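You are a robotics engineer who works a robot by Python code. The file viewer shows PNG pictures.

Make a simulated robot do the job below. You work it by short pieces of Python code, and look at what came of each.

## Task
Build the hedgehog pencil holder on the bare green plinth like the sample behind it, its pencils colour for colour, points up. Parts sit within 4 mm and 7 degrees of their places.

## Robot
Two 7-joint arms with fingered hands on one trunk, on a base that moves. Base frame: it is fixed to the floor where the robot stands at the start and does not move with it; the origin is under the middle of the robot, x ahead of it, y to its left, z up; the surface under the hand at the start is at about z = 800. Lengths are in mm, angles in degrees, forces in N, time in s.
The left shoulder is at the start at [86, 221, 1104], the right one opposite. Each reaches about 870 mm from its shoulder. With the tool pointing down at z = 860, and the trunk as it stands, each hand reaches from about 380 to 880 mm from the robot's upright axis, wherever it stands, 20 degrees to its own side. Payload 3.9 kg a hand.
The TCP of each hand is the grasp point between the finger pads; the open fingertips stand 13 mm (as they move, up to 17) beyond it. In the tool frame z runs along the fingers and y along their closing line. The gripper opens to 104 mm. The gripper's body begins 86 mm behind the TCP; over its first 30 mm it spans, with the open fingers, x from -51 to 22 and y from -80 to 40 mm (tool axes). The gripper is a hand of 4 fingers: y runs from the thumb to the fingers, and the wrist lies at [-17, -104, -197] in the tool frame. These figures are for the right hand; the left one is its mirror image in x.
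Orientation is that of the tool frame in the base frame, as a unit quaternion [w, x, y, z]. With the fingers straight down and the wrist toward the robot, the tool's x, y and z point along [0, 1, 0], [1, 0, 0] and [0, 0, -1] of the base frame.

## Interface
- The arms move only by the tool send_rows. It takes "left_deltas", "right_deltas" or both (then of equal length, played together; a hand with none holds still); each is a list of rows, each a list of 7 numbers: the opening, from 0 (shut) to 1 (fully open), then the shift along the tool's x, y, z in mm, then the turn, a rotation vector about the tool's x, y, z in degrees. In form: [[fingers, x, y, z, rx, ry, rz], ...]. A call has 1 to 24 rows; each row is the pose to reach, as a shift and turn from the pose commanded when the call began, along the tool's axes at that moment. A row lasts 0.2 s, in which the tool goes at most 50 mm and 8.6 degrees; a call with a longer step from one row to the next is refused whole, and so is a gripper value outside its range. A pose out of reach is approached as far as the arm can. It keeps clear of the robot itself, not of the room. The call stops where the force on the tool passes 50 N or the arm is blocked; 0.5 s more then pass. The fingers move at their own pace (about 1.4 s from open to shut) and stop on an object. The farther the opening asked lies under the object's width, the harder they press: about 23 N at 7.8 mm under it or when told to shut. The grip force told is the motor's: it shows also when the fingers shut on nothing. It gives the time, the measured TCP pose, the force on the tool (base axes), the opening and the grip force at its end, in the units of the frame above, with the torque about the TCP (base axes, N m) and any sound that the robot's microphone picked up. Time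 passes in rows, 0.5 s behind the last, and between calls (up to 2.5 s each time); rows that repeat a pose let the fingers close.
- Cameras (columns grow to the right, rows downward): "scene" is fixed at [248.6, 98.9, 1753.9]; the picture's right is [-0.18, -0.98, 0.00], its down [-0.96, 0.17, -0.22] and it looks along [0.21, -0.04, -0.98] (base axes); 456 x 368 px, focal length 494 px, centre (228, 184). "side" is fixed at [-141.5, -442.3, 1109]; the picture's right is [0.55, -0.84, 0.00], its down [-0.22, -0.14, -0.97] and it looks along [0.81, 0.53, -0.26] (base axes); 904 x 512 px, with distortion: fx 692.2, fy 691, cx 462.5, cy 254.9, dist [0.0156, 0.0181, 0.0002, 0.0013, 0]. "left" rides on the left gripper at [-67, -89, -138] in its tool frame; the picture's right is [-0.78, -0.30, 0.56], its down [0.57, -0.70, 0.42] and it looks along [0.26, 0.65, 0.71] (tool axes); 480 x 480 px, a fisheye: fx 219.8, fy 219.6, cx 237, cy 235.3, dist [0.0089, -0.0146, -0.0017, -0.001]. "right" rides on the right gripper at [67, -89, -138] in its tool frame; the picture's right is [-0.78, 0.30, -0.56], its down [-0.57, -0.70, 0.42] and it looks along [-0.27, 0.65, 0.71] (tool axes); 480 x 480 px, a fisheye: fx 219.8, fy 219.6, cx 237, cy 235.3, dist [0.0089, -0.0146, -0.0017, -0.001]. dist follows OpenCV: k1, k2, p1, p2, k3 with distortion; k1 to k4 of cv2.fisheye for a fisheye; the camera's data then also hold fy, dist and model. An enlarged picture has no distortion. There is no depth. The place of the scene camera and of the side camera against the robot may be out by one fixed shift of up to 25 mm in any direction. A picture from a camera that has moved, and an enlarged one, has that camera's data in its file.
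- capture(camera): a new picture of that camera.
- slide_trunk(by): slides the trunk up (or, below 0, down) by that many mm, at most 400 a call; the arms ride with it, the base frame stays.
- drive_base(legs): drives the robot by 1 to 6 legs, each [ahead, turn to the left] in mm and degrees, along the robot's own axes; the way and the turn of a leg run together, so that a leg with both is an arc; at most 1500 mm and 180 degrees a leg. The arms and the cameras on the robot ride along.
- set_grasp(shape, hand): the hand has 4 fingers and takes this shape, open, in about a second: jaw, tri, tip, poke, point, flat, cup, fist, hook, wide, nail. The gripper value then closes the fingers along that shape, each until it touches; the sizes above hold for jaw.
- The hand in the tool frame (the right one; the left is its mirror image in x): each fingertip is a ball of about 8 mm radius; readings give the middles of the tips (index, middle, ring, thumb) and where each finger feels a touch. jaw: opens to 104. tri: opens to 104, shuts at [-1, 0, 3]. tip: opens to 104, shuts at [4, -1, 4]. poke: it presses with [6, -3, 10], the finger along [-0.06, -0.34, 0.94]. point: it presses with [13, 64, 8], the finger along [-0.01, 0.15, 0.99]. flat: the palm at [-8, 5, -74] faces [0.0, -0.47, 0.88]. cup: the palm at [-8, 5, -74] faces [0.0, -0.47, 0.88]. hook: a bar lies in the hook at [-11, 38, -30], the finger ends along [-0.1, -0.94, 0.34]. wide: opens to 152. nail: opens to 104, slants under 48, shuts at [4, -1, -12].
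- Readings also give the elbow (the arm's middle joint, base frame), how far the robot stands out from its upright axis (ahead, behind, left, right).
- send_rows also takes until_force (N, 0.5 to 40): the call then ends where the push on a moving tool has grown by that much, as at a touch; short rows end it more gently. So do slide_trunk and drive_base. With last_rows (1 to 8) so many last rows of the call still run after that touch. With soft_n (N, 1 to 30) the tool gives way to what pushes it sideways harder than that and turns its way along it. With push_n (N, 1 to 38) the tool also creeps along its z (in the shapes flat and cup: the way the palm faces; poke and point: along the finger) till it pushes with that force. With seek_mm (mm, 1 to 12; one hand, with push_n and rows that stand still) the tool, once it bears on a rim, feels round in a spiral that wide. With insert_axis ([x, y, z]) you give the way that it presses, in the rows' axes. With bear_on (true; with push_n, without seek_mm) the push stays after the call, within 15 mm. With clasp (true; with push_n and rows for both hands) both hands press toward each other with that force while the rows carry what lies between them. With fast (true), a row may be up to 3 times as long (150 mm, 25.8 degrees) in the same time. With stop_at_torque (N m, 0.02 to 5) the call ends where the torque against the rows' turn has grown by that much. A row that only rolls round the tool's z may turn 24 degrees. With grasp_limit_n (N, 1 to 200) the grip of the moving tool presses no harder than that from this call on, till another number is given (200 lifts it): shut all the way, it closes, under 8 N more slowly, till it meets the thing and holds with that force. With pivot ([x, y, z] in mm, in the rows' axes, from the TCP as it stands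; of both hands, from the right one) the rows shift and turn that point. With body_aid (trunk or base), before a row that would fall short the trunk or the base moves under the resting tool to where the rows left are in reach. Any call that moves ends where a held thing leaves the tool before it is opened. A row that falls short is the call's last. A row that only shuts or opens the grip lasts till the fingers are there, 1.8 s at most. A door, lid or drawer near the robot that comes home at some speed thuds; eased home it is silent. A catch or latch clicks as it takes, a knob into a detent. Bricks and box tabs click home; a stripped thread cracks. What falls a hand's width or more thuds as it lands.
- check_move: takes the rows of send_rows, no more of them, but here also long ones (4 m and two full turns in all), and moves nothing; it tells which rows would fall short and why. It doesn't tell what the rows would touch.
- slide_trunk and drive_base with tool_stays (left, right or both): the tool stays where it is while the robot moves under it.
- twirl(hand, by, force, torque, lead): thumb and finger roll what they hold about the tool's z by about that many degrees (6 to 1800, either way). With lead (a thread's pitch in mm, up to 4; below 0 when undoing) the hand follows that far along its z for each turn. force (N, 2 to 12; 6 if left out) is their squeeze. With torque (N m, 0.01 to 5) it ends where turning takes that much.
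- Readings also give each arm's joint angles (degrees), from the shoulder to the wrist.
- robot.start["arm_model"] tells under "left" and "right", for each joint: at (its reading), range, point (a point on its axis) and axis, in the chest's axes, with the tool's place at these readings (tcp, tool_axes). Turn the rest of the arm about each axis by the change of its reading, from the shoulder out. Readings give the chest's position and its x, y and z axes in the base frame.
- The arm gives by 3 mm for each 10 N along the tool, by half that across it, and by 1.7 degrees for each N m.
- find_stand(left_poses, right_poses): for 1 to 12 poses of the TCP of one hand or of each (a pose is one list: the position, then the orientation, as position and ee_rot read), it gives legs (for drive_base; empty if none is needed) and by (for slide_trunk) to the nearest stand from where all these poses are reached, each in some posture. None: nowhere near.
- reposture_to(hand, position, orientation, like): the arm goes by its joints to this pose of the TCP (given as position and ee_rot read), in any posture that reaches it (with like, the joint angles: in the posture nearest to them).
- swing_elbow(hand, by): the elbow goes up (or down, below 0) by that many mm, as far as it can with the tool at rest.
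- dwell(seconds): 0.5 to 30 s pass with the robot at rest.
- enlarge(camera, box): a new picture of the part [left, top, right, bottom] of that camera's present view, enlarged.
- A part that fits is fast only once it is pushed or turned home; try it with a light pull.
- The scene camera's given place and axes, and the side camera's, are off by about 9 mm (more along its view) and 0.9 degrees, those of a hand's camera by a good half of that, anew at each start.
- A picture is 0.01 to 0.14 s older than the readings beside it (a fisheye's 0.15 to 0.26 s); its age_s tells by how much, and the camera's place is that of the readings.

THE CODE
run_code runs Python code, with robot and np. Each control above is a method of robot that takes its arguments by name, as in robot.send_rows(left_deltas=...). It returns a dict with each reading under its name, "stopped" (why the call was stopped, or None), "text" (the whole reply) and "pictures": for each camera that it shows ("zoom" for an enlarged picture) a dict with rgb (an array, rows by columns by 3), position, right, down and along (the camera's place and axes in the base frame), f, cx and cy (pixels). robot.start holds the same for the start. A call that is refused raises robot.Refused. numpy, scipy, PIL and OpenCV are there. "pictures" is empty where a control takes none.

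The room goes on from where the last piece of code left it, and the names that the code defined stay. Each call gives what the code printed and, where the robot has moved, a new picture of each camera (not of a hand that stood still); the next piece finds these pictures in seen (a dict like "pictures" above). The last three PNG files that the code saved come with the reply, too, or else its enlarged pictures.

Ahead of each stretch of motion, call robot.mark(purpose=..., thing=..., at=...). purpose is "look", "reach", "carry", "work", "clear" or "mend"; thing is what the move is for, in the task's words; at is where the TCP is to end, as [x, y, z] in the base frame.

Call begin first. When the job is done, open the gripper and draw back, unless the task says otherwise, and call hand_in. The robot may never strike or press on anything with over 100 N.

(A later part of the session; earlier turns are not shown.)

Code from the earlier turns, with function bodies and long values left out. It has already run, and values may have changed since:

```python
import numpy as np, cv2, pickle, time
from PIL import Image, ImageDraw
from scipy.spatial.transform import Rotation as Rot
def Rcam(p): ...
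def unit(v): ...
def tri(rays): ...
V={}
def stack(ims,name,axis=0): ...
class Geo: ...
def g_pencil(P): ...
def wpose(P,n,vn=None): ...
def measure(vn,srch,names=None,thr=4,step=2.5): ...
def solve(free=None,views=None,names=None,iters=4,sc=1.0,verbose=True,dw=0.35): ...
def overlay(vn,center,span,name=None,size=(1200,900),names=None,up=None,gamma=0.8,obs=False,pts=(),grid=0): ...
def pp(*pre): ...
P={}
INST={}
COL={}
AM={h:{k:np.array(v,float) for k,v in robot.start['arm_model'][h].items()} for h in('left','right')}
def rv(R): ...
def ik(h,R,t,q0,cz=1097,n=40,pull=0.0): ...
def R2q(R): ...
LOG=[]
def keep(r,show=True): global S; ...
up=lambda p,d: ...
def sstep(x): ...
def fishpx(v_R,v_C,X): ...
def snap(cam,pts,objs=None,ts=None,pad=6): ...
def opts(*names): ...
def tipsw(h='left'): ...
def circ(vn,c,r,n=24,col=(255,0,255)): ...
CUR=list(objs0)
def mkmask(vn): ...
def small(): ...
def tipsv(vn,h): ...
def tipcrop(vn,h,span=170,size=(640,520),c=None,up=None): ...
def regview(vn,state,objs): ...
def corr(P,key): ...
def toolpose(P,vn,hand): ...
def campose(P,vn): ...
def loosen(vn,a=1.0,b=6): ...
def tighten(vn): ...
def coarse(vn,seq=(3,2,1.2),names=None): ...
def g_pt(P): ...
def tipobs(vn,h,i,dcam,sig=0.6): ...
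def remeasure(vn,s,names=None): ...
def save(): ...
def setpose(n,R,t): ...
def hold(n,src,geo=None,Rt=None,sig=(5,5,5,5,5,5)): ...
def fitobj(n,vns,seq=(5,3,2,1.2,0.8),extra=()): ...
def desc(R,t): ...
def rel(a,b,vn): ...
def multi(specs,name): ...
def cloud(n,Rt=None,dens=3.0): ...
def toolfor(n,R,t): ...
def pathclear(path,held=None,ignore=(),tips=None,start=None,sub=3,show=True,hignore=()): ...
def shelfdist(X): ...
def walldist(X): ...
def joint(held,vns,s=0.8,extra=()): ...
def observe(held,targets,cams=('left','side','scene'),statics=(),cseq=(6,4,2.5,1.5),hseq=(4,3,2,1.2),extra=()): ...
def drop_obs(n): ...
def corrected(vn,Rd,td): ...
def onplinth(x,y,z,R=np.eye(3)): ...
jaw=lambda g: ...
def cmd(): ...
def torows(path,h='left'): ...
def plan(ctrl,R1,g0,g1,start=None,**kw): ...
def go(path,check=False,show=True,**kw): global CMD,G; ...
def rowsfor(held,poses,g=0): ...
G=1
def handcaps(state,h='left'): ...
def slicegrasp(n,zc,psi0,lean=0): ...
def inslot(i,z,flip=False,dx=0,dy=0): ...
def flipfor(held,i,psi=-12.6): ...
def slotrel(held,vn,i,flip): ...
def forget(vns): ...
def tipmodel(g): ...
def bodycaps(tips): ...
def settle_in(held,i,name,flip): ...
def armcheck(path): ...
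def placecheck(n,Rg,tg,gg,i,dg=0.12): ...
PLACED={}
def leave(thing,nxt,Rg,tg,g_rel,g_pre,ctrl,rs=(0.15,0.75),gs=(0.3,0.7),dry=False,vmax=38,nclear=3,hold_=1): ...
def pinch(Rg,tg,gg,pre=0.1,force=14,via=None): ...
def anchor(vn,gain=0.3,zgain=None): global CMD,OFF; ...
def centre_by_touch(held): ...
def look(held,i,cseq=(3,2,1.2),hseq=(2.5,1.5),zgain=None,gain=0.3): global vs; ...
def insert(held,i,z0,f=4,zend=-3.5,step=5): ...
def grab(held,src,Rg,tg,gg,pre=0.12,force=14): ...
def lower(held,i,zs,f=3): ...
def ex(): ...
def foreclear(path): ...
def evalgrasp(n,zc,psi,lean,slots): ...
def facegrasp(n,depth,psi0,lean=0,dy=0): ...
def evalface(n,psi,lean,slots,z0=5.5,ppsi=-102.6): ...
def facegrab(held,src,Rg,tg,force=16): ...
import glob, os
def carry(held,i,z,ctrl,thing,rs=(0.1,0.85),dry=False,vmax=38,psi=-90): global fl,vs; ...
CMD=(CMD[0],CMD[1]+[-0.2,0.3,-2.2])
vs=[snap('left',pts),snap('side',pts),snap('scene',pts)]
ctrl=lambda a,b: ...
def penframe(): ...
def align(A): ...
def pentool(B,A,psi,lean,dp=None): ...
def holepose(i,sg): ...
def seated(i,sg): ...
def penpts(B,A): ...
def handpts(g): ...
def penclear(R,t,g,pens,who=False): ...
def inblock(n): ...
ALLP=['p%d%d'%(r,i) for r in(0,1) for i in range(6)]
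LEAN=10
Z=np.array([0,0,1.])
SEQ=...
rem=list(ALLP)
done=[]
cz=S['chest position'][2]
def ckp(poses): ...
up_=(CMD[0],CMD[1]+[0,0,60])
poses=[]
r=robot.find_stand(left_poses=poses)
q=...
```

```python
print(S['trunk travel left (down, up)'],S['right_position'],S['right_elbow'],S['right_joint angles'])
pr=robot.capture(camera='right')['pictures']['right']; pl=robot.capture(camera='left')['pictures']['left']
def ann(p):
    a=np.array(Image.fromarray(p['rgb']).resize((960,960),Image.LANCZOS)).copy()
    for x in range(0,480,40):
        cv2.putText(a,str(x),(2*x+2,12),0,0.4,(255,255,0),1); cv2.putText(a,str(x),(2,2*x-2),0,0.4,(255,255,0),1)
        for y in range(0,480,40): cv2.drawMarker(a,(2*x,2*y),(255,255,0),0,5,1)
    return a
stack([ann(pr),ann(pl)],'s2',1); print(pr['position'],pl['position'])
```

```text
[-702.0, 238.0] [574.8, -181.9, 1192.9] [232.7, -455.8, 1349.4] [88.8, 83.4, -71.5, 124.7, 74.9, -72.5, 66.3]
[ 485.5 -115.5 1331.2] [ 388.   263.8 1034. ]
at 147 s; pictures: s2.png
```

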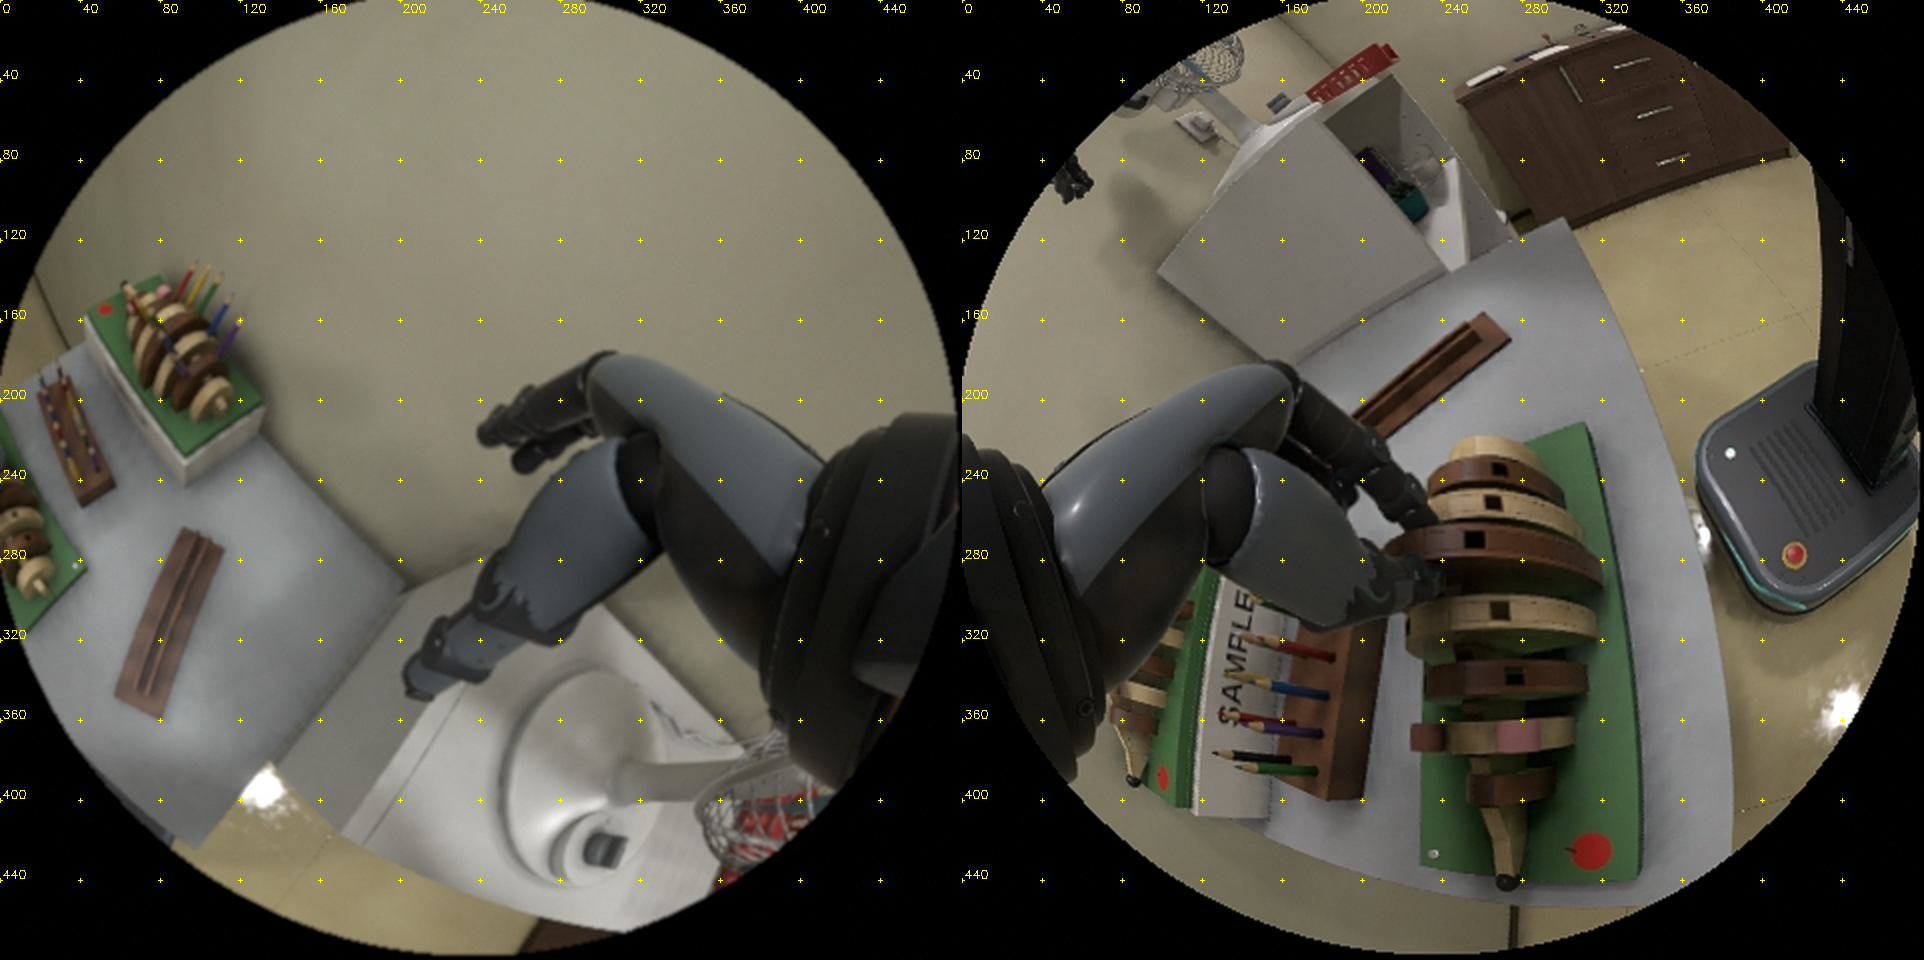

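```python
def fray(p,uv):
    d=(np.array(uv,float)-[237,235.3])/219.7; td=np.linalg.norm(d); th=td; k=[0.0089,-0.0146,-0.0017,-0.001]
    for _ in range(20): th=td/(1+k[0]*th**2+k[1]*th**4+k[2]*th**6+k[3]*th**8)
    return np.array(p['position'],float),Rcam(p)@np.r_[d/td*np.sin(th),np.cos(th)]
print('stem foot',tri([fray(pr,(312,392)),fray(pl,(146,66))]))
print('cage low',tri([fray(pr,(349,404)),fray(pl,(136,41))]))
C,d=fray(pr,(290,385)); print('base ctr',C+d*(1065-C[2])/d[2])
for uv in((349,404),(372,375),(388,366),(365,428),(400,400)):
    C,d=fray(pr,uv); print(uv,np.round(d,2),[np.round(C+d*s).tolist() for s in(250,300,350)])
for uv in((98,42),(140,30),(120,47),(130,17)):
    C,d=fray(pl,uv); print('L',uv,np.round(d,2),[np.round(C+d*s).tolist() for s in(650,720,790)])
z1=robot.enlarge(camera='left',box=[70,0,190,90])['pictures']['zoom']['rgb']; z2=robot.enlarge(camera='right',box=[310,330,440,460])['pictures']['zoom']['rgb']; stack([z1,z2],'s2',1)
```

```text
stem foot (array([ 522.69, -426.51, 1092.39]), [0.022278432570666213, 0.022278432570593948])
cage low (array([ 495.19, -413.55, 1174.04]), [7.618528436792629, 7.6185284367927])
base ctr [ 529.45 -399.06 1065.  ]
(349, 404) [ 0.05 -0.88 -0.47] [[498.0, -336.0, 1214.0], [501.0, -380.0, 1190.0], [503.0, -424.0, 1167.0]]
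(372, 375) [ 0.18 -0.9  -0.39] [[529.0, -341.0, 1233.0], [538.0, -387.0, 1214.0], [547.0, -432.0, 1194.0]]
(388, 366) [ 0.21 -0.92 -0.33] [[537.0, -346.0, 1249.0], [548.0, -392.0, 1233.0], [558.0, -438.0, 1217.0]]
(365, 428) [-0.06 -0.92 -0.39] [[471.0, -345.0, 1234.0], [468.0, -391.0, 1215.0], [465.0, -437.0, 1195.0]]
(400, 400) [ 0.05 -0.96 -0.27] [[499.0, -356.0, 1264.0], [502.0, -404.0, 1251.0], [505.0, -452.0, 1237.0]]
L (98, 42) [ 0.23 -0.92  0.32] [[539.0, -333.0, 1242.0], [556.0, -397.0, 1264.0], [572.0, -462.0, 1287.0]]
L (140, 30) [ 0.1  -0.97  0.23] [[452.0, -366.0, 1183.0], [459.0, -433.0, 1199.0], [466.0, -501.0, 1215.0]]
L (120, 47) [ 0.2  -0.95  0.23] [[518.0, -355.0, 1184.0], [532.0, -422.0, 1200.0], [546.0, -489.0, 1216.0]]
L (130, 17) [ 0.08 -0.95  0.31] [[442.0, -352.0, 1234.0], [448.0, -419.0, 1256.0], [454.0, -485.0, 1277.0]]
at 147 s; pictures: s2.png
```

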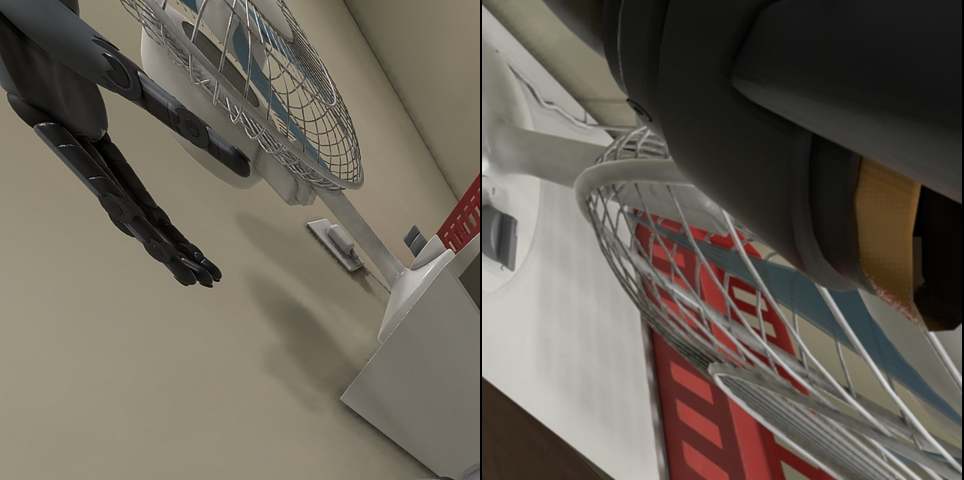

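```python
robot.mark(purpose='clear',thing='big brown slice',at=[float(x) for x in CMD[1]+[0,0,120]])
r=go([(CMD[0],CMD[1],0.2)])
z0=S['left_position'][2]; r=robot.slide_trunk(by=120); keep(r,False); print(r['stopped'],S['t'],S['left_position'],S['chest position'],S['right_position'],S['right_wrist_force'],S['left_wrist_force'],[l for l in r['text'].split('\n') if any(w in l for w in('sound','heard','thud'))])
CMD=(CMD[0],CMD[1]+[0,0,120.])
forget(vs); H=['H%d'%i for i in range(8)]
vs=[snap('left',opts('plinth','block',*H,*ALLP)),snap('side',opts('plinth',*H)),snap('scene',opts('plinth',*H))]
for vn in vs: mkmask(vn)
coarse(vs[0],(5,3,2,1.2)); pp(V[vs[0]].key['left'])
fitobj('H4',vs,(3,2,1.2,0.8)); pp('H4')
multi([(vs[0],wpose(P,'H4')[1]+[0,0,50],230,(900,700)),(vs[1],wpose(P,'H4')[1]+[0,0,35],230,(900,700))],'a')
```

```text
t 148.6 rows 1  pos [461.9 177.8 901.4] read-aim [-0.9  0.2  1.2] [ 0.2 -0.1 -0. ] F [-0.03, -1.0, 0.57] open 26.7 grip 0.0
   tips [[-7.8, 17.6, 3.7], [11.6, -4.3, -45.8], [30.1, -6.9, -54.2], [-1.3, -21.7, 1.8]] touch [None, None, None, [3.2, -25.4, 11.8]] q [  81   79 -119  104  -23   30   81] chest z 1248.3 []
None 150.8 [463.1, 177.9, 1018.7] [1.1, -1.1, 1368.6] [575.2, -181.0, 1312.5] [0.2, 0.1, -0.4] [-0.9, -0.3, 0.6] []
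Tl94 e0=-0.03(0.04) e1=-0.01(0.04) e2=0.02(0.02) e3=-1.24(0.13) e4=0.33(0.12) e5=0.12(0.09)
n 748 par 6 median |r| {'left_139': 0.061, 'side_140': 0.054, 'scene_141': 0.07}
H4 x=12.26(0.07) y=0.17(0.07) z=0.14(0.05) yaw=0.14(0.06) rx=0.09(0.09) ry=0.04(0.06)
at 151 s; pictures: scene, right, left, side, a.png
```

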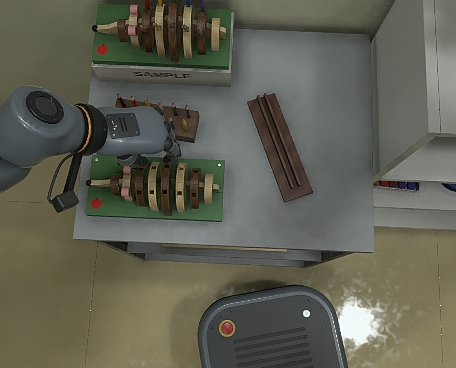

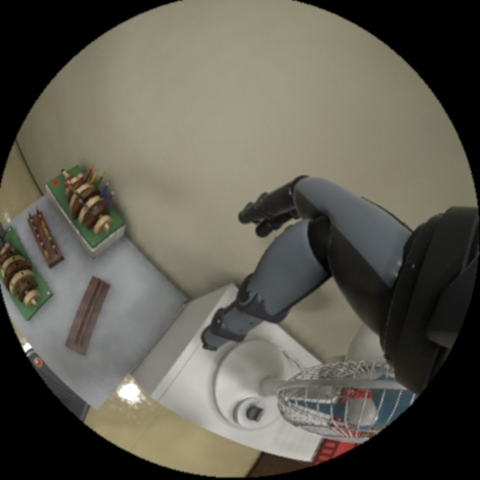

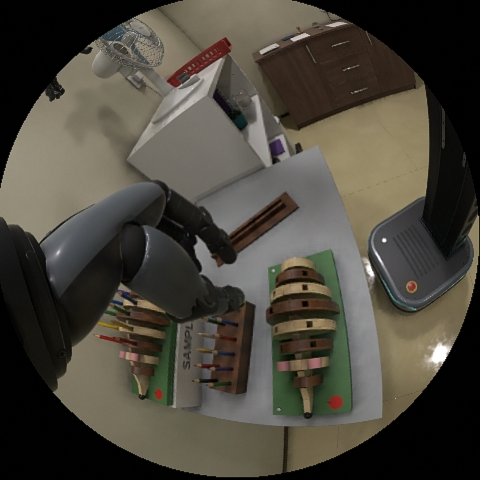

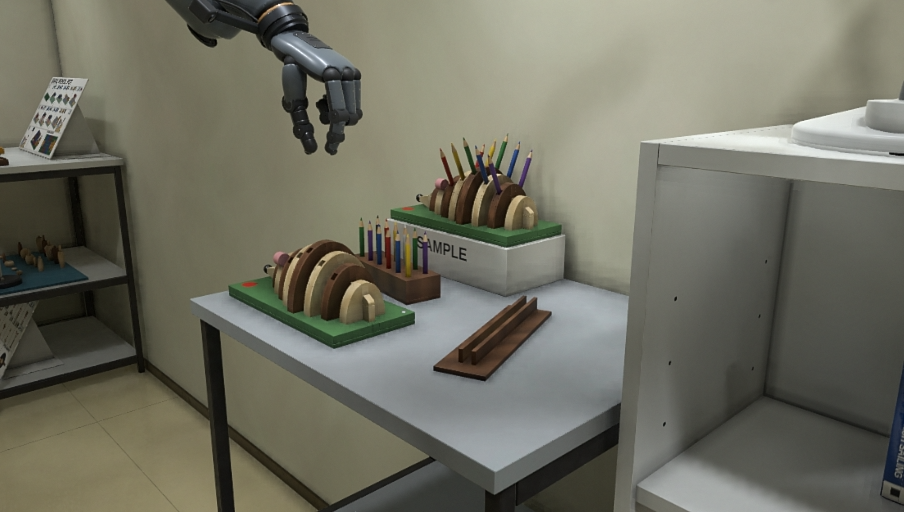

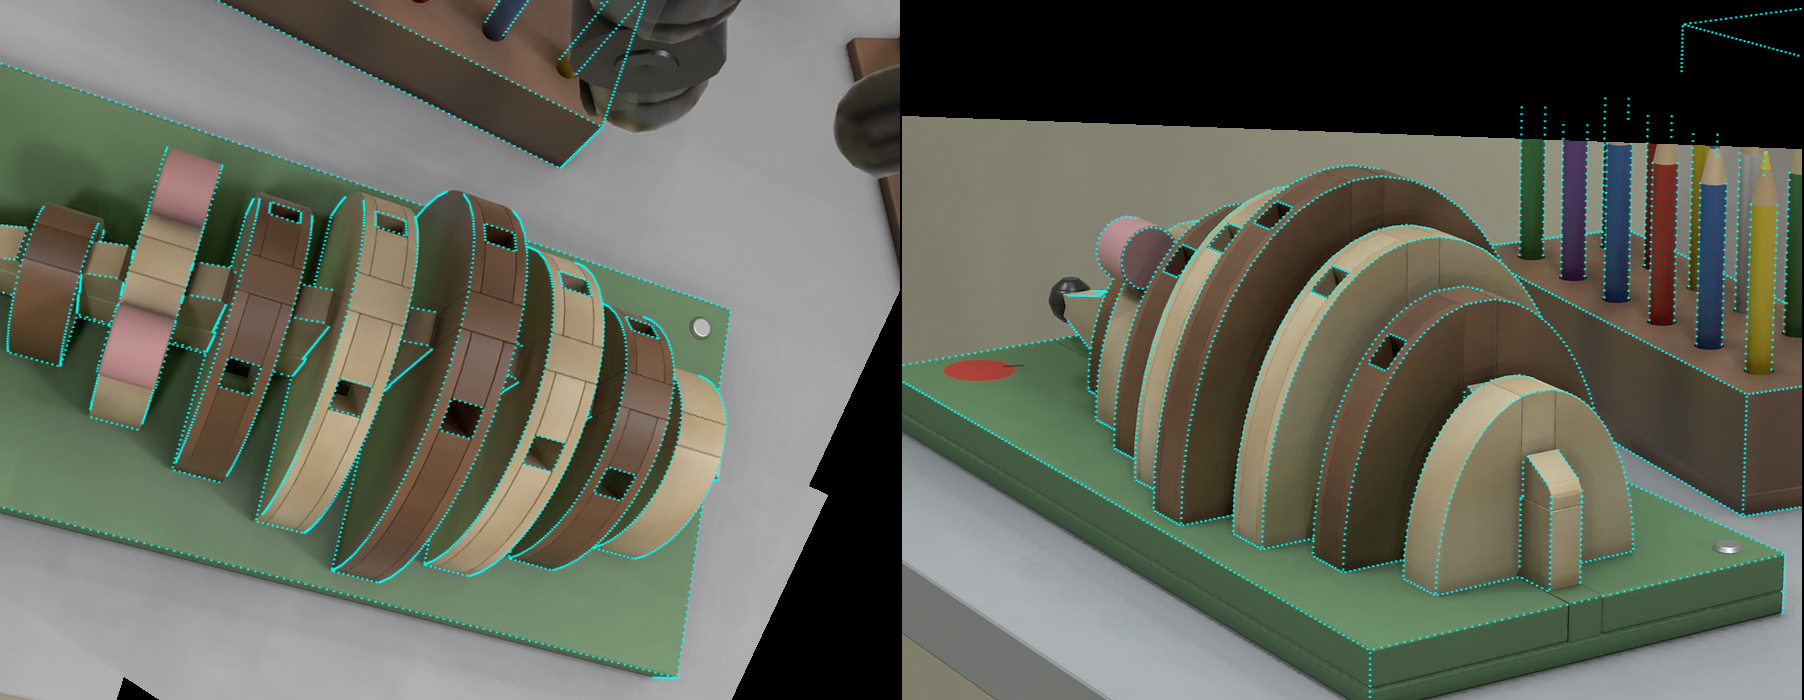

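```python
for s in (1.2,0.8):
    for vn in vs: measure(vn,s,None,step=1.5)
    k0=V[vs[0]].key['left']
    solve(free=lambda k:k.split('.')[0] in H+[k0,'SP'] or k.endswith('.y0'),views=vs,iters=2,sc=1)
pp(*H,'SP','mid','light','big',k0)
XP=[n for n in CUR if n.startswith('x_p')]
v1=snap('side',opts('splinth',*XP),pad=10); v2=snap('scene',opts('splinth',*XP),pad=10)
c=wpose(P,'x_s4')[1]+[0,0,70]
im1=V[v1].crop(c,260,(950,760)).img; im2=V[v2].crop(c,300,(950,760),up=[1,0,0]).img
stack([np.clip((im1/255.)**0.75*255,0,255).astype(np.uint8),np.clip((im2/255.)**0.75*255,0,255).astype(np.uint8)],'s1',1); forget([v1,v2])
ims=[]
for i in (2,3):
    C,A=holepose(i,-1); c=V[vs[0]].crop(C,30,(600,600),up=[1,0,0]); R,t=wpose(P,PLACED[i]); ex_=R[:,0]; ey=np.cross(A,ex_); segs=[]
    q=[C-A*25.4+4*(a*ex_+b*ey) for a,b in((-1,-1),(1,-1),(1,1),(-1,1))]
    for j in range(4): segs+=[(q[j],q[(j+1)%4],(0,255,255))]
    c.show('tmp',segs=segs,gamma=0.5,grid=0); ims.append(np.array(Image.open('tmp.png')))
    if i==3: ims.append(np.clip((c.img/255.)**0.5*255,0,255).astype(np.uint8))
os.remove('tmp.png'); stack(ims,'s2',1)
```

```text
n 6390 par 63 median |r| {'left_139': 0.057, 'side_140': 0.061, 'scene_141': 0.056}
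n 6376 par 63 median |r| {'left_139': 0.054, 'side_140': 0.06, 'scene_141': 0.054}
H0 x=-87.34(0.15) y=-0.02(0.16) z=-0.06(0.28) yaw=0.14(0.33) rx=-0.25(0.61) ry=-0.21(0.26)
H1 x=-62.26(0.18) y=0.07(0.15) z=0.18(0.18) yaw=-0.05(0.21) rx=-0.04(0.31) ry=-0.06(0.21)
H2 x=-37.22(0.10) y=-0.12(0.13) z=0.08(0.15) yaw=0.04(0.09) rx=-0.02(0.23) ry=-0.11(0.12)
H3 x=-12.19(0.09) y=-0.07(0.12) z=0.08(0.15) yaw=0.09(0.07) rx=0.16(0.18) ry=-0.07(0.10)
H4 x=12.25(0.10) y=0.20(0.10) z=0.12(0.14) yaw=0.12(0.07) rx=0.04(0.16) ry=0.02(0.09)
H5 x=37.76(0.12) y=0.33(0.11) z=0.14(0.16) yaw=0.19(0.09) rx=0.16(0.17) ry=-0.07(0.11)
H6 x=62.89(0.12) y=0.14(0.12) z=0.13(0.17) yaw=-0.35(0.11) rx=-0.00(0.19) ry=-0.06(0.13)
H7 x=87.87(0.12) y=-0.10(0.12) z=0.31(0.20) yaw=0.22(0.17) rx=-0.14(0.27) ry=0.03(0.18)
SP x=15.00(0.07) y=0.00(0.07) z=0.26(0.12) yaw=0.05(0.03) rx=-0.09(0.12) ry=-0.02(0.06)
mid a=38.91(0.04) h=61.89(0.06) y0=21.52(0.11)
light a=46.99(0.06) h=71.83(0.09) y0=20.56(0.09)
big a=54.95(0.05) h=81.83(0.07) y0=19.75(0.14)
Tl94 e0=-0.06(0.04) e1=-0.02(0.04) e2=0.01(0.02) e3=-1.26(0.12) e4=0.43(0.12) e5=0.03(0.10)
at 151 s; pictures: s1.png, s2.png
```

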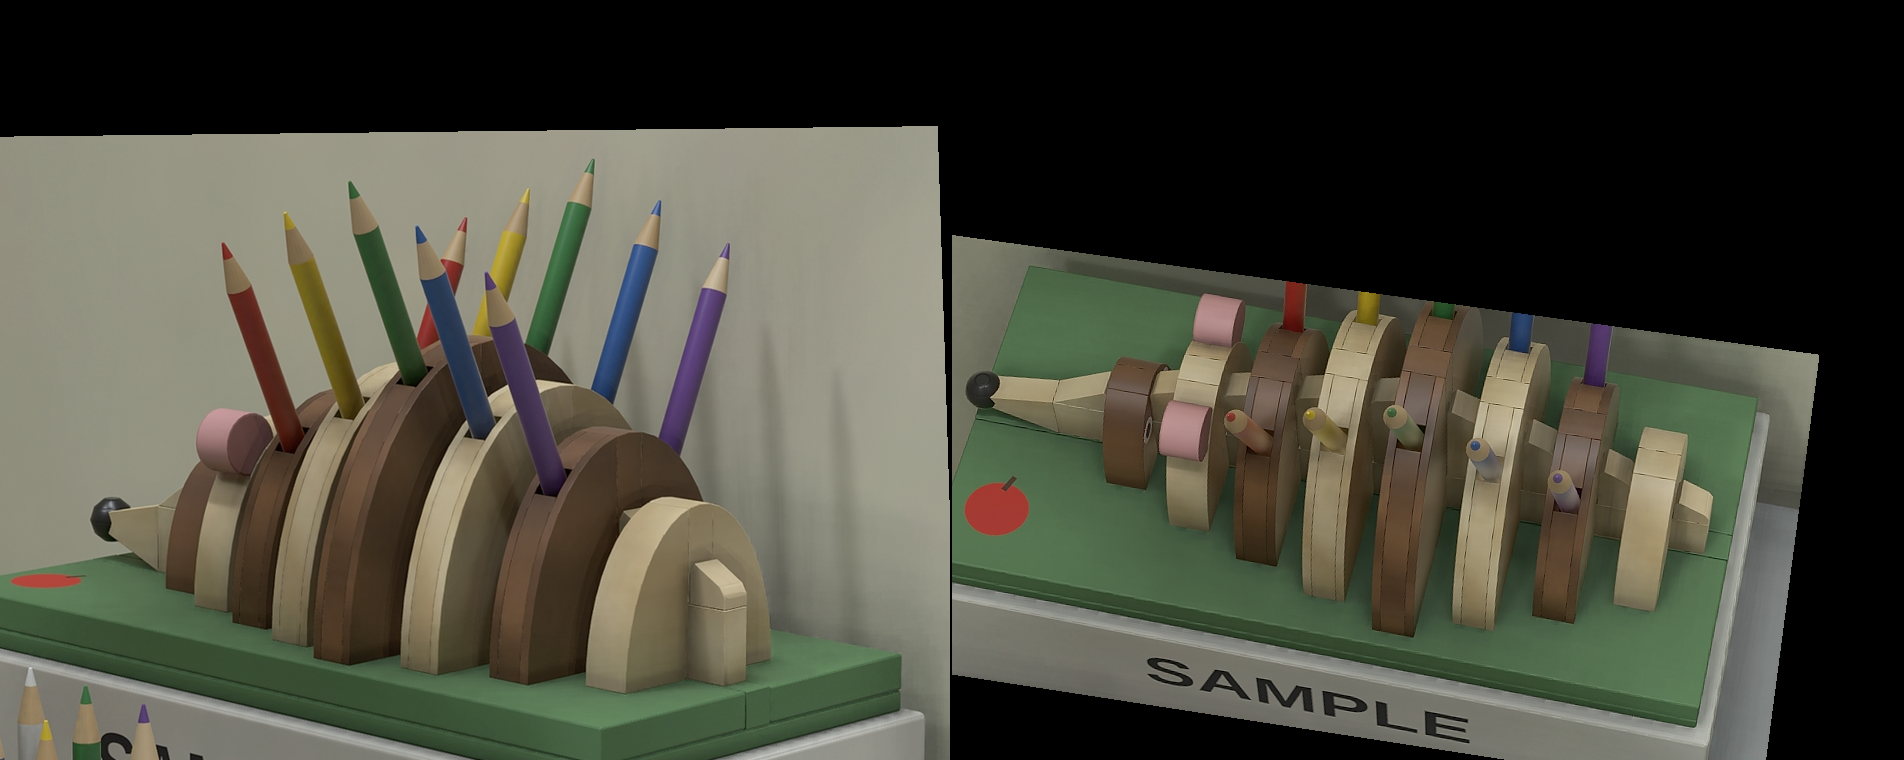

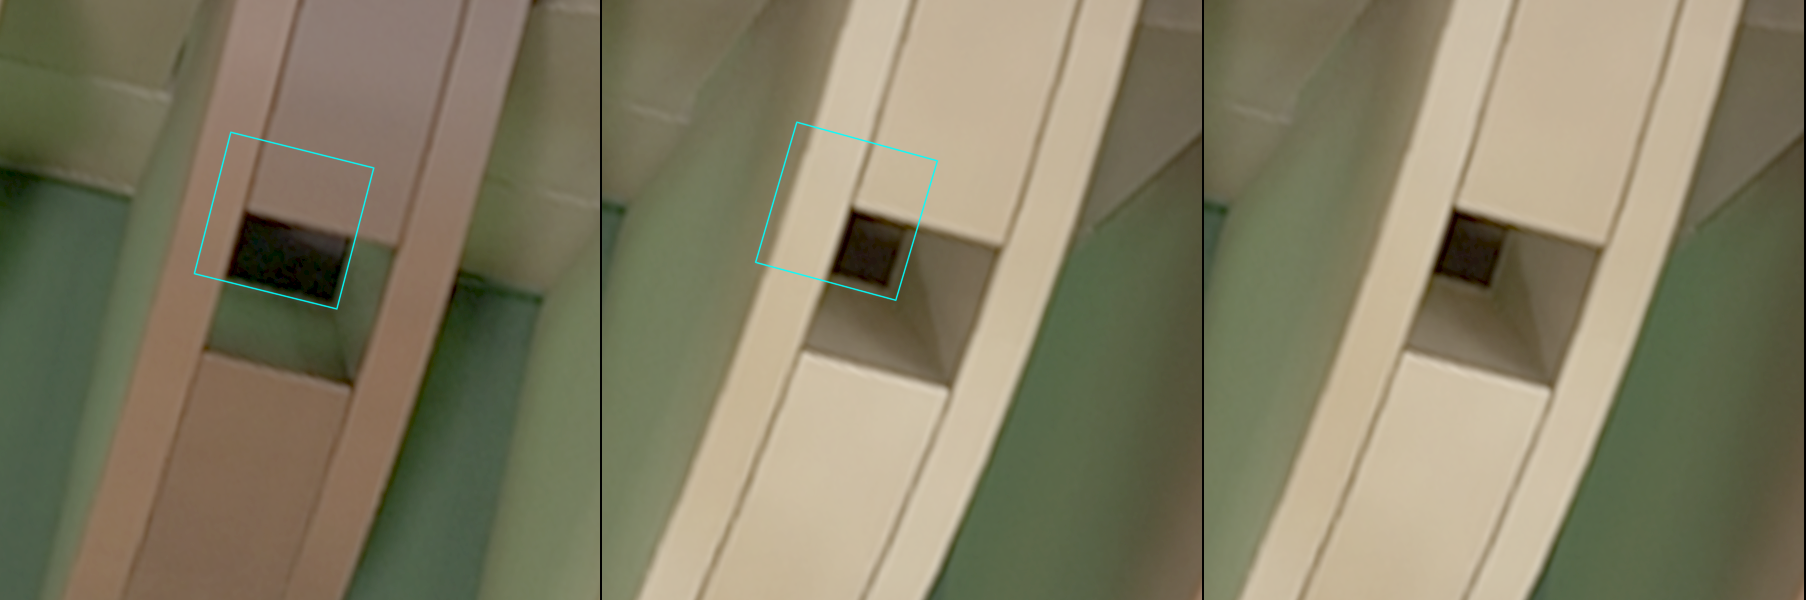

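```python
v2=snap('scene',np.concatenate([opts('x_s0','x_s1'),opts('H0','H1')]),pad=10)
ims=[V[v2].crop(wpose(P,n)[1]+[0,0,25],110,(600,600),up=[1,0,0]).img for n in('x_s0','H0')]+[V[vs[0]].crop(wpose(P,'H0')[1]+[0,0,25],110,(600,600),up=[1,0,0]).img]
stack([np.clip((i/255.)**0.6*255,0,255).astype(np.uint8) for i in ims],'s2',1); forget([v2])
```

```text
at 151 s; pictures: s2.png
```

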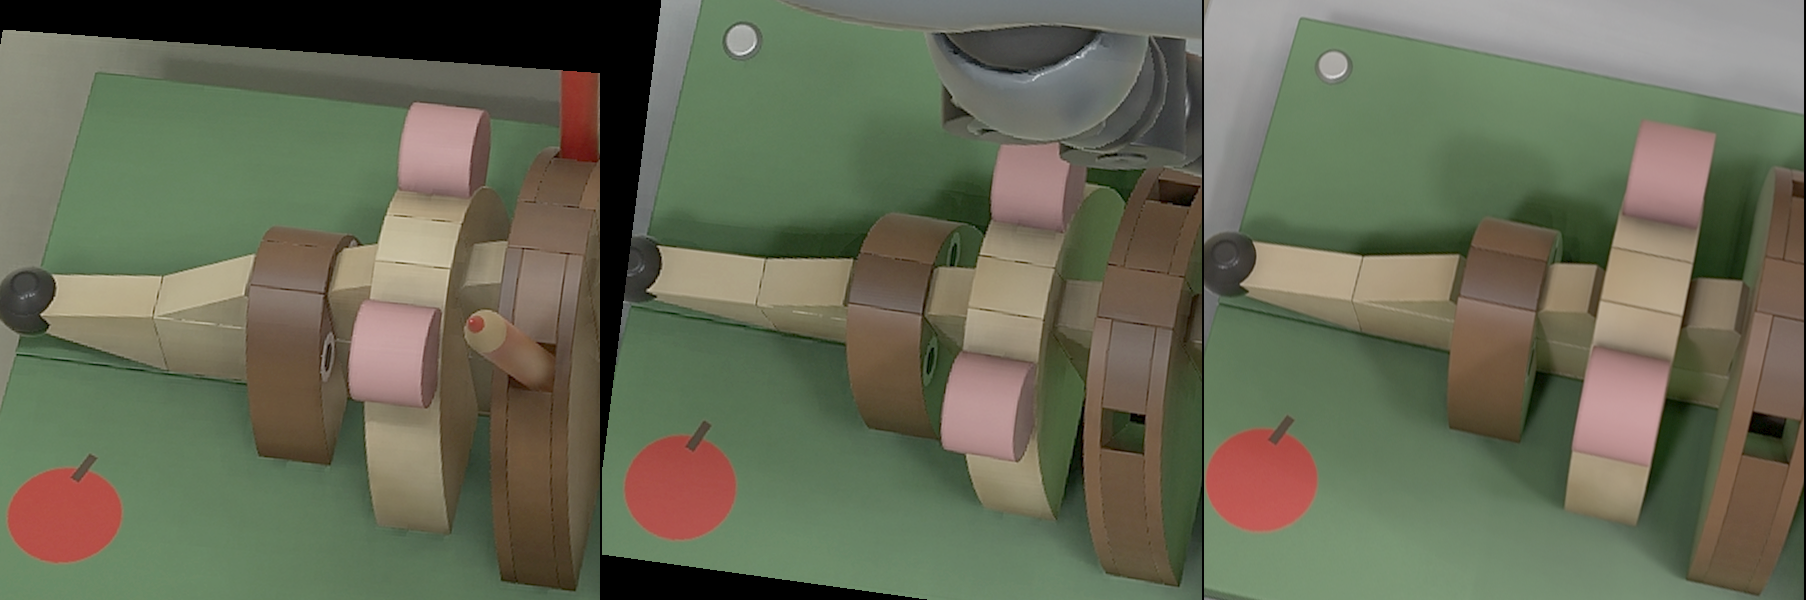

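```python
anchor(vs[0],0.6)
src19='''
def pens_now(skip=()): return [inblock(n) for n in CUR if INST[n]['geo'] in(g_pencil,g_pen2) and n not in skip and not n.startswith('x_') and INST[n].get('parent')!='left']
def pathpen(path,skip=(),start=None,g0=None):
    prev=(start or CMD)+(G if g0 is None else g0,); pens=pens_now(skip); w=(99,)
    for j,(R1,t1,g1) in enumerate(path):
        v=rv(prev[0].T@R1)
        for s in(.25,.5,.75,1):
            d,nm=penclear(prev[0]@Rot.from_rotvec(v*s).as_matrix(),prev[1]+(t1-prev[1])*s,prev[2]+(g1-prev[2])*s,pens,True)
            if d<w[0]: w=(round(float(d),1),str(nm),j)
        prev=(R1,t1,g1)
    print('hand to pencils',w); return w[0]
def g_pen2(P):
    g=Geo(); r=P['pe.r']; L=P['pe.L']; c=P['pe.c']
    g.edge((0,0,1),(0,0,L-c),r); g.edge((0,0,1),(0,0,L-c),-r)
    g.prism([(0.9*r*np.cos(q),0.9*r*np.sin(q)) for q in np.arange(12)*np.pi/6],2,0.5,L-c*0.8,edges=False)
    return g
'''
exec(src19); open('lib19.py','w').write(src19)
Rg,tg=pentool(inblock('p15')[0],Z,12,LEAN); print(np.round(tg,1))
a=CMD[1]; p=plan([a+[40,-25,0],tg+[0,0,95]],Rg,G,0.12,rs=(0,0.95),wmax=8.4)
p=plan([a+[50,-25,-10],tg+[0,0,90],tg+[0,0,50],tg+[0,0,26]],Rg,G,0.12,rs=(0,0.8),wmax=8.4); p+=[(Rg,tg+[0,0,z],0.12) for z in(17,8,2,0,0)]
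print(len(p)); pathclear(p,tips=tipmodel,ignore=('p15',)); pathpen(p,('p15',))
for R,t,g in p: print(np.round(t),round(np.degrees(np.arctan2(R[1,1],R[0,1]))),end='; ')
print(robot.check_move(left_deltas=torows(p[:24]))['text'])
```

```text
true-aim [-0.93  0.75 -1.46] [ 0.13  0.03 -0.03]
[588.4 121.2 881.1]
22
clearance: thumbtip-p05 8.3 (row 18), indextip-p14 10.6 (row 19), ring-p04 26.5 (row 20), indexbase-x_p5n 55.2 (row 15), indexbase-x_p6n 63.4 (row 18), indexbase-x_s4 64.0 (row 16)
hand to pencils (7.7, 'thumbtip', 19)
[ 470.  174. 1018.] -79; [ 481.  169. 1015.] -72; [ 492.  164. 1012.] -64; [ 501.  159. 1009.] -56; [ 509.  156. 1006.] -48; [ 517.  152. 1003.] -40; [ 524.  149. 1000.] -32; [532. 145. 996.] -24; [539. 142. 993.] -16; [546. 139. 988.] -7; [554. 136. 984.] 1; [561. 133. 978.] 9; [569. 129. 971.] 17; [576. 126. 962.] 25; [584. 123. 948.] 33; [588. 121. 922.] 33; [588. 121. 907.] 33; [588. 121. 898.] 33; [588. 121. 889.] 33; [588. 121. 883.] 33; [588. 121. 881.] 33; [588. 121. 881.] 33; every row is in reach
left fingertips at the last pose, as now bent (base frame): [[607.0, 125.0, 878.0], [578.0, 119.0, 928.0], [565.0, 132.0, 938.0], [572.0, 111.0, 876.0]]
at 151 s; pictures: scene, side
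```

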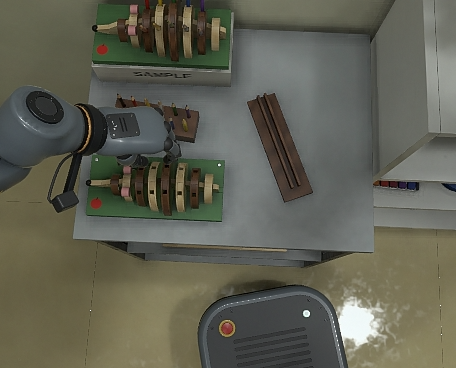

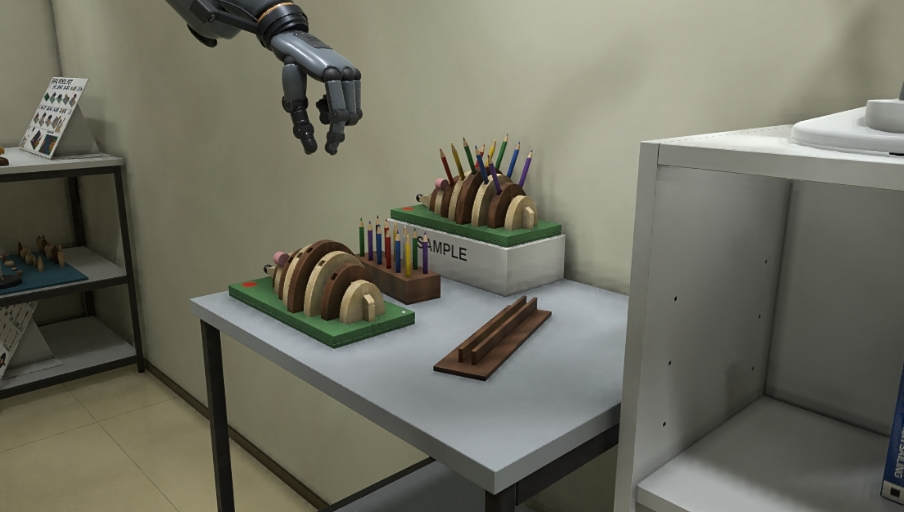

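```python
p=plan([a+[50,-25,-10],tg+[0,0,90],tg+[0,0,50],tg+[0,0,26]],Rg,G,0.13,rs=(0,0.8),wmax=8.4); p+=[(Rg,tg+[0,0,z],0.13) for z in(18,13,12,12)]
robot.mark(purpose='reach',thing='purple pencil',at=[float(x) for x in tg])
r=go(p,check=True)
src20='''
def tipline(vn,B,A):
    R,t=toolpose(P,vn,'left'); T=np.array(S['left_fingertips'])@R.T+t; m=(T[0]+T[3])/2; Y=unit(T[0]-T[3]); X=unit(np.cross(Y,A)); d=m-B
    print('pinch middle - pencil axis: across %.2f along %.2f | below tip %.1f | tip gap %.1f'%(d@X,d@unit(np.cross(A,X)),P['pe.L']-d@A,np.linalg.norm(T[0]-T[3]))); return T
def lookpick(n,gain=0.6):
    global vs
    forget(vs); near=[k for k in ALLP if k in CUR]
    vs=[snap('left',opts('block',*near,'H4','H5','H6','H3')),snap('side',np.concatenate([opts(n),tipsw()]),pad=14)]
    for vn in vs: mkmask(vn)
    coarse(vs[0],(4,2.5,1.5,1.0),['block','plinth']+near+H[2:7]); pp(V[vs[0]].key['left']); anchor(vs[0],gain,0.4); T=tipline(vs[0],*inblock(n))
    c=wpose(P,n)[1]+[0,0,65]; ims=[]
    for vn,sp in zip(vs,(130,90)):
        cr=overlay(vn,c,sp,None,(760,620),up=None if vn==vs[1] else [1,0,0],gamma=0.65)
        cr.show('tmp',segs=circ(vn,T[0],7)+circ(vn,T[3],7),grid=0); ims.append(np.array(Image.open('tmp.png')))
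    os.remove('tmp.png'); stack(ims,'a',1)
'''
exec(src20); open('lib20.py','w').write(src20)
lookpick('p15')
```

```text
t 155.3 rows 21  pos [588.2 120.  893.7] read-aim [-0.2 -1.2  0.6] [-0.1  0.  -0.1] F [-0.2, 0.2, -0.4] open 13.1 grip 0.1
   tips [[-8.6, 14.1, 3.8], [11.6, -4.3, -45.8], [30.2, -6.9, -53.6], [-0.3, -16.2, 2.9]] touch None q [  73   29 -116   85   40  -74  131] chest z 1370.8 []
Tl96 e0=0.06(0.05) e1=0.11(0.05) e2=0.02(0.03) e3=-0.04(0.07) e4=1.11(0.08) e5=-1.56(0.14)
true-aim [-0.28 -0.06 -0.92] [-0.08  0.15 -0.08]
pinch middle - pencil axis: across 0.85 along -0.10 | below tip 7.9 | tip gap 31.4
at 155 s; pictures: scene, left, side, a.png
```

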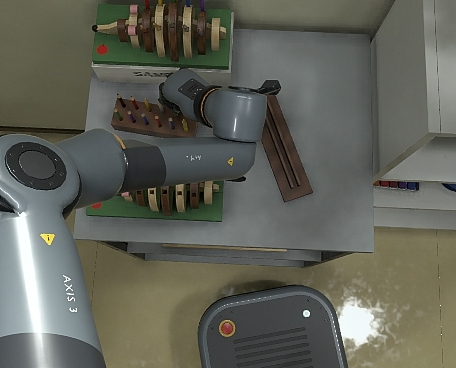

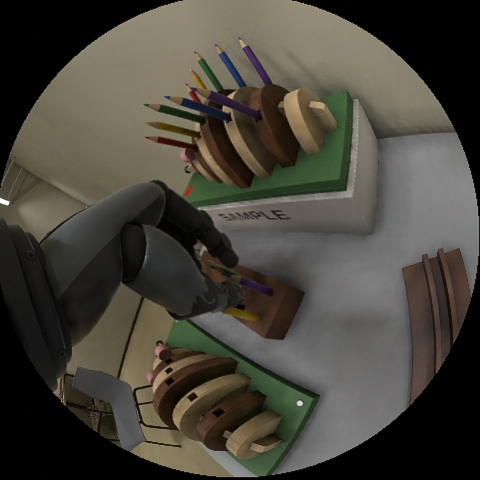

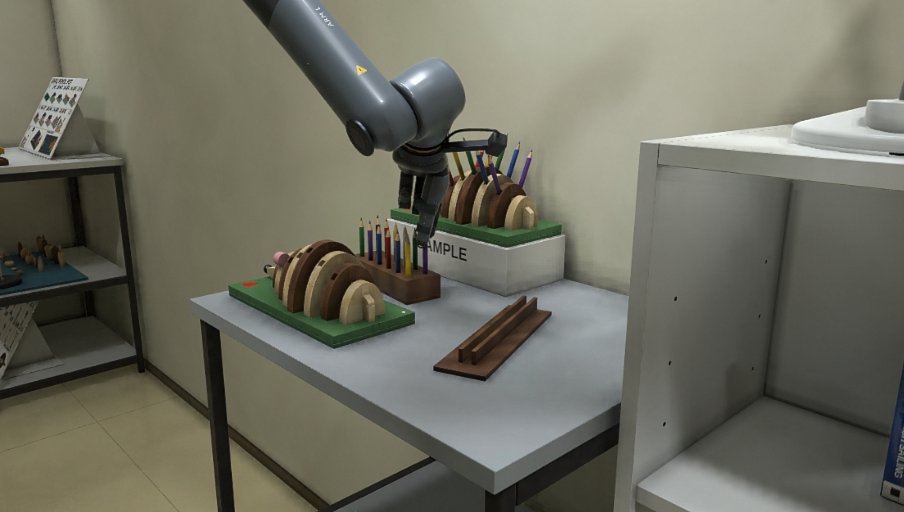

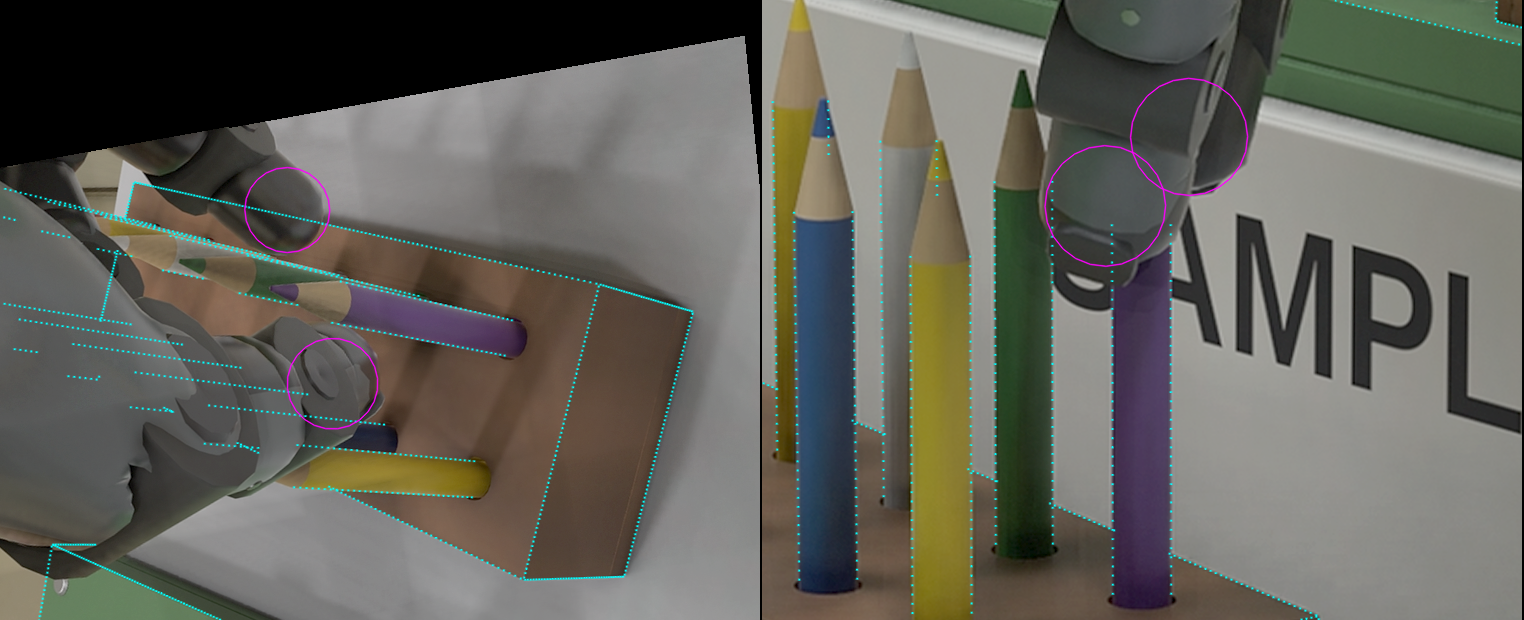

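```python
src21='''
def penpinch(n,Rg,tg,force=9):
    r=go([(Rg,tg+[0,0,6],G),(Rg,tg+[0,0,1.5],G),(Rg,tg,G),(Rg,tg,0.0)],grasp_limit_n=force)
    T=S.get('left_touch'); ok=bool(T and T[0] and T[3] and S['left_gripper_force']>force*0.6); print('grip ok',ok); return ok
def showpen(vns,B,A,spans=(130,110),zc=50,tips=True):
    ims=[]
    for vn,sp in zip(vns,spans):
        R,t=toolpose(P,vn,'left'); T=np.array(S['left_fingertips'])@R.T+t
        cr=overlay(vn,B+A*zc,sp,None,(760,700),up=None if V[vn].cam=='side' else [1,0,0],gamma=0.65)
        cr.show('tmp',segs=circ(vn,T[0],7)+circ(vn,T[3],7) if tips else (),grid=0); ims.append(np.array(Image.open('tmp.png')))
    os.remove('tmp.png'); stack(ims,'a',1)
'''
exec(src21); open('lib21.py','w').write(src21)
ok=penpinch('p15',Rg,tg)
lookpick('p15',0.3)
```

```text
t 157.5 rows 4  pos [588.3 121.5 880.5] read-aim [-0.1  0.3 -0.6] [-0.1  0.  -0.1] F [0.0, -0.3, -0.1] open 2.9 grip 8.9
   tips [[-7.2, 7.3, 3.5], [11.3, -4.1, -50.6], [29.8, -6.9, -58.8], [1.5, -9.3, 1.5]] touch [[-4.4, 2.5, 4.0], None, None, [-3.0, -2.9, 2.8]] q [  72   28 -116   82   39  -73  131] chest z 1370.8 []
grip ok True
Tl98 e0=0.03(0.05) e1=0.10(0.05) e2=0.03(0.04) e3=-0.23(0.06) e4=-0.25(0.09) e5=-0.52(0.14)
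true-aim [-0.37  0.09 -1.07] [-0.11  0.14 -0.07]
pinch middle - pencil axis: across -0.59 along -0.74 | below tip 19.0 | tip gap 18.8
at 157 s; pictures: scene, left, side, a.png
```

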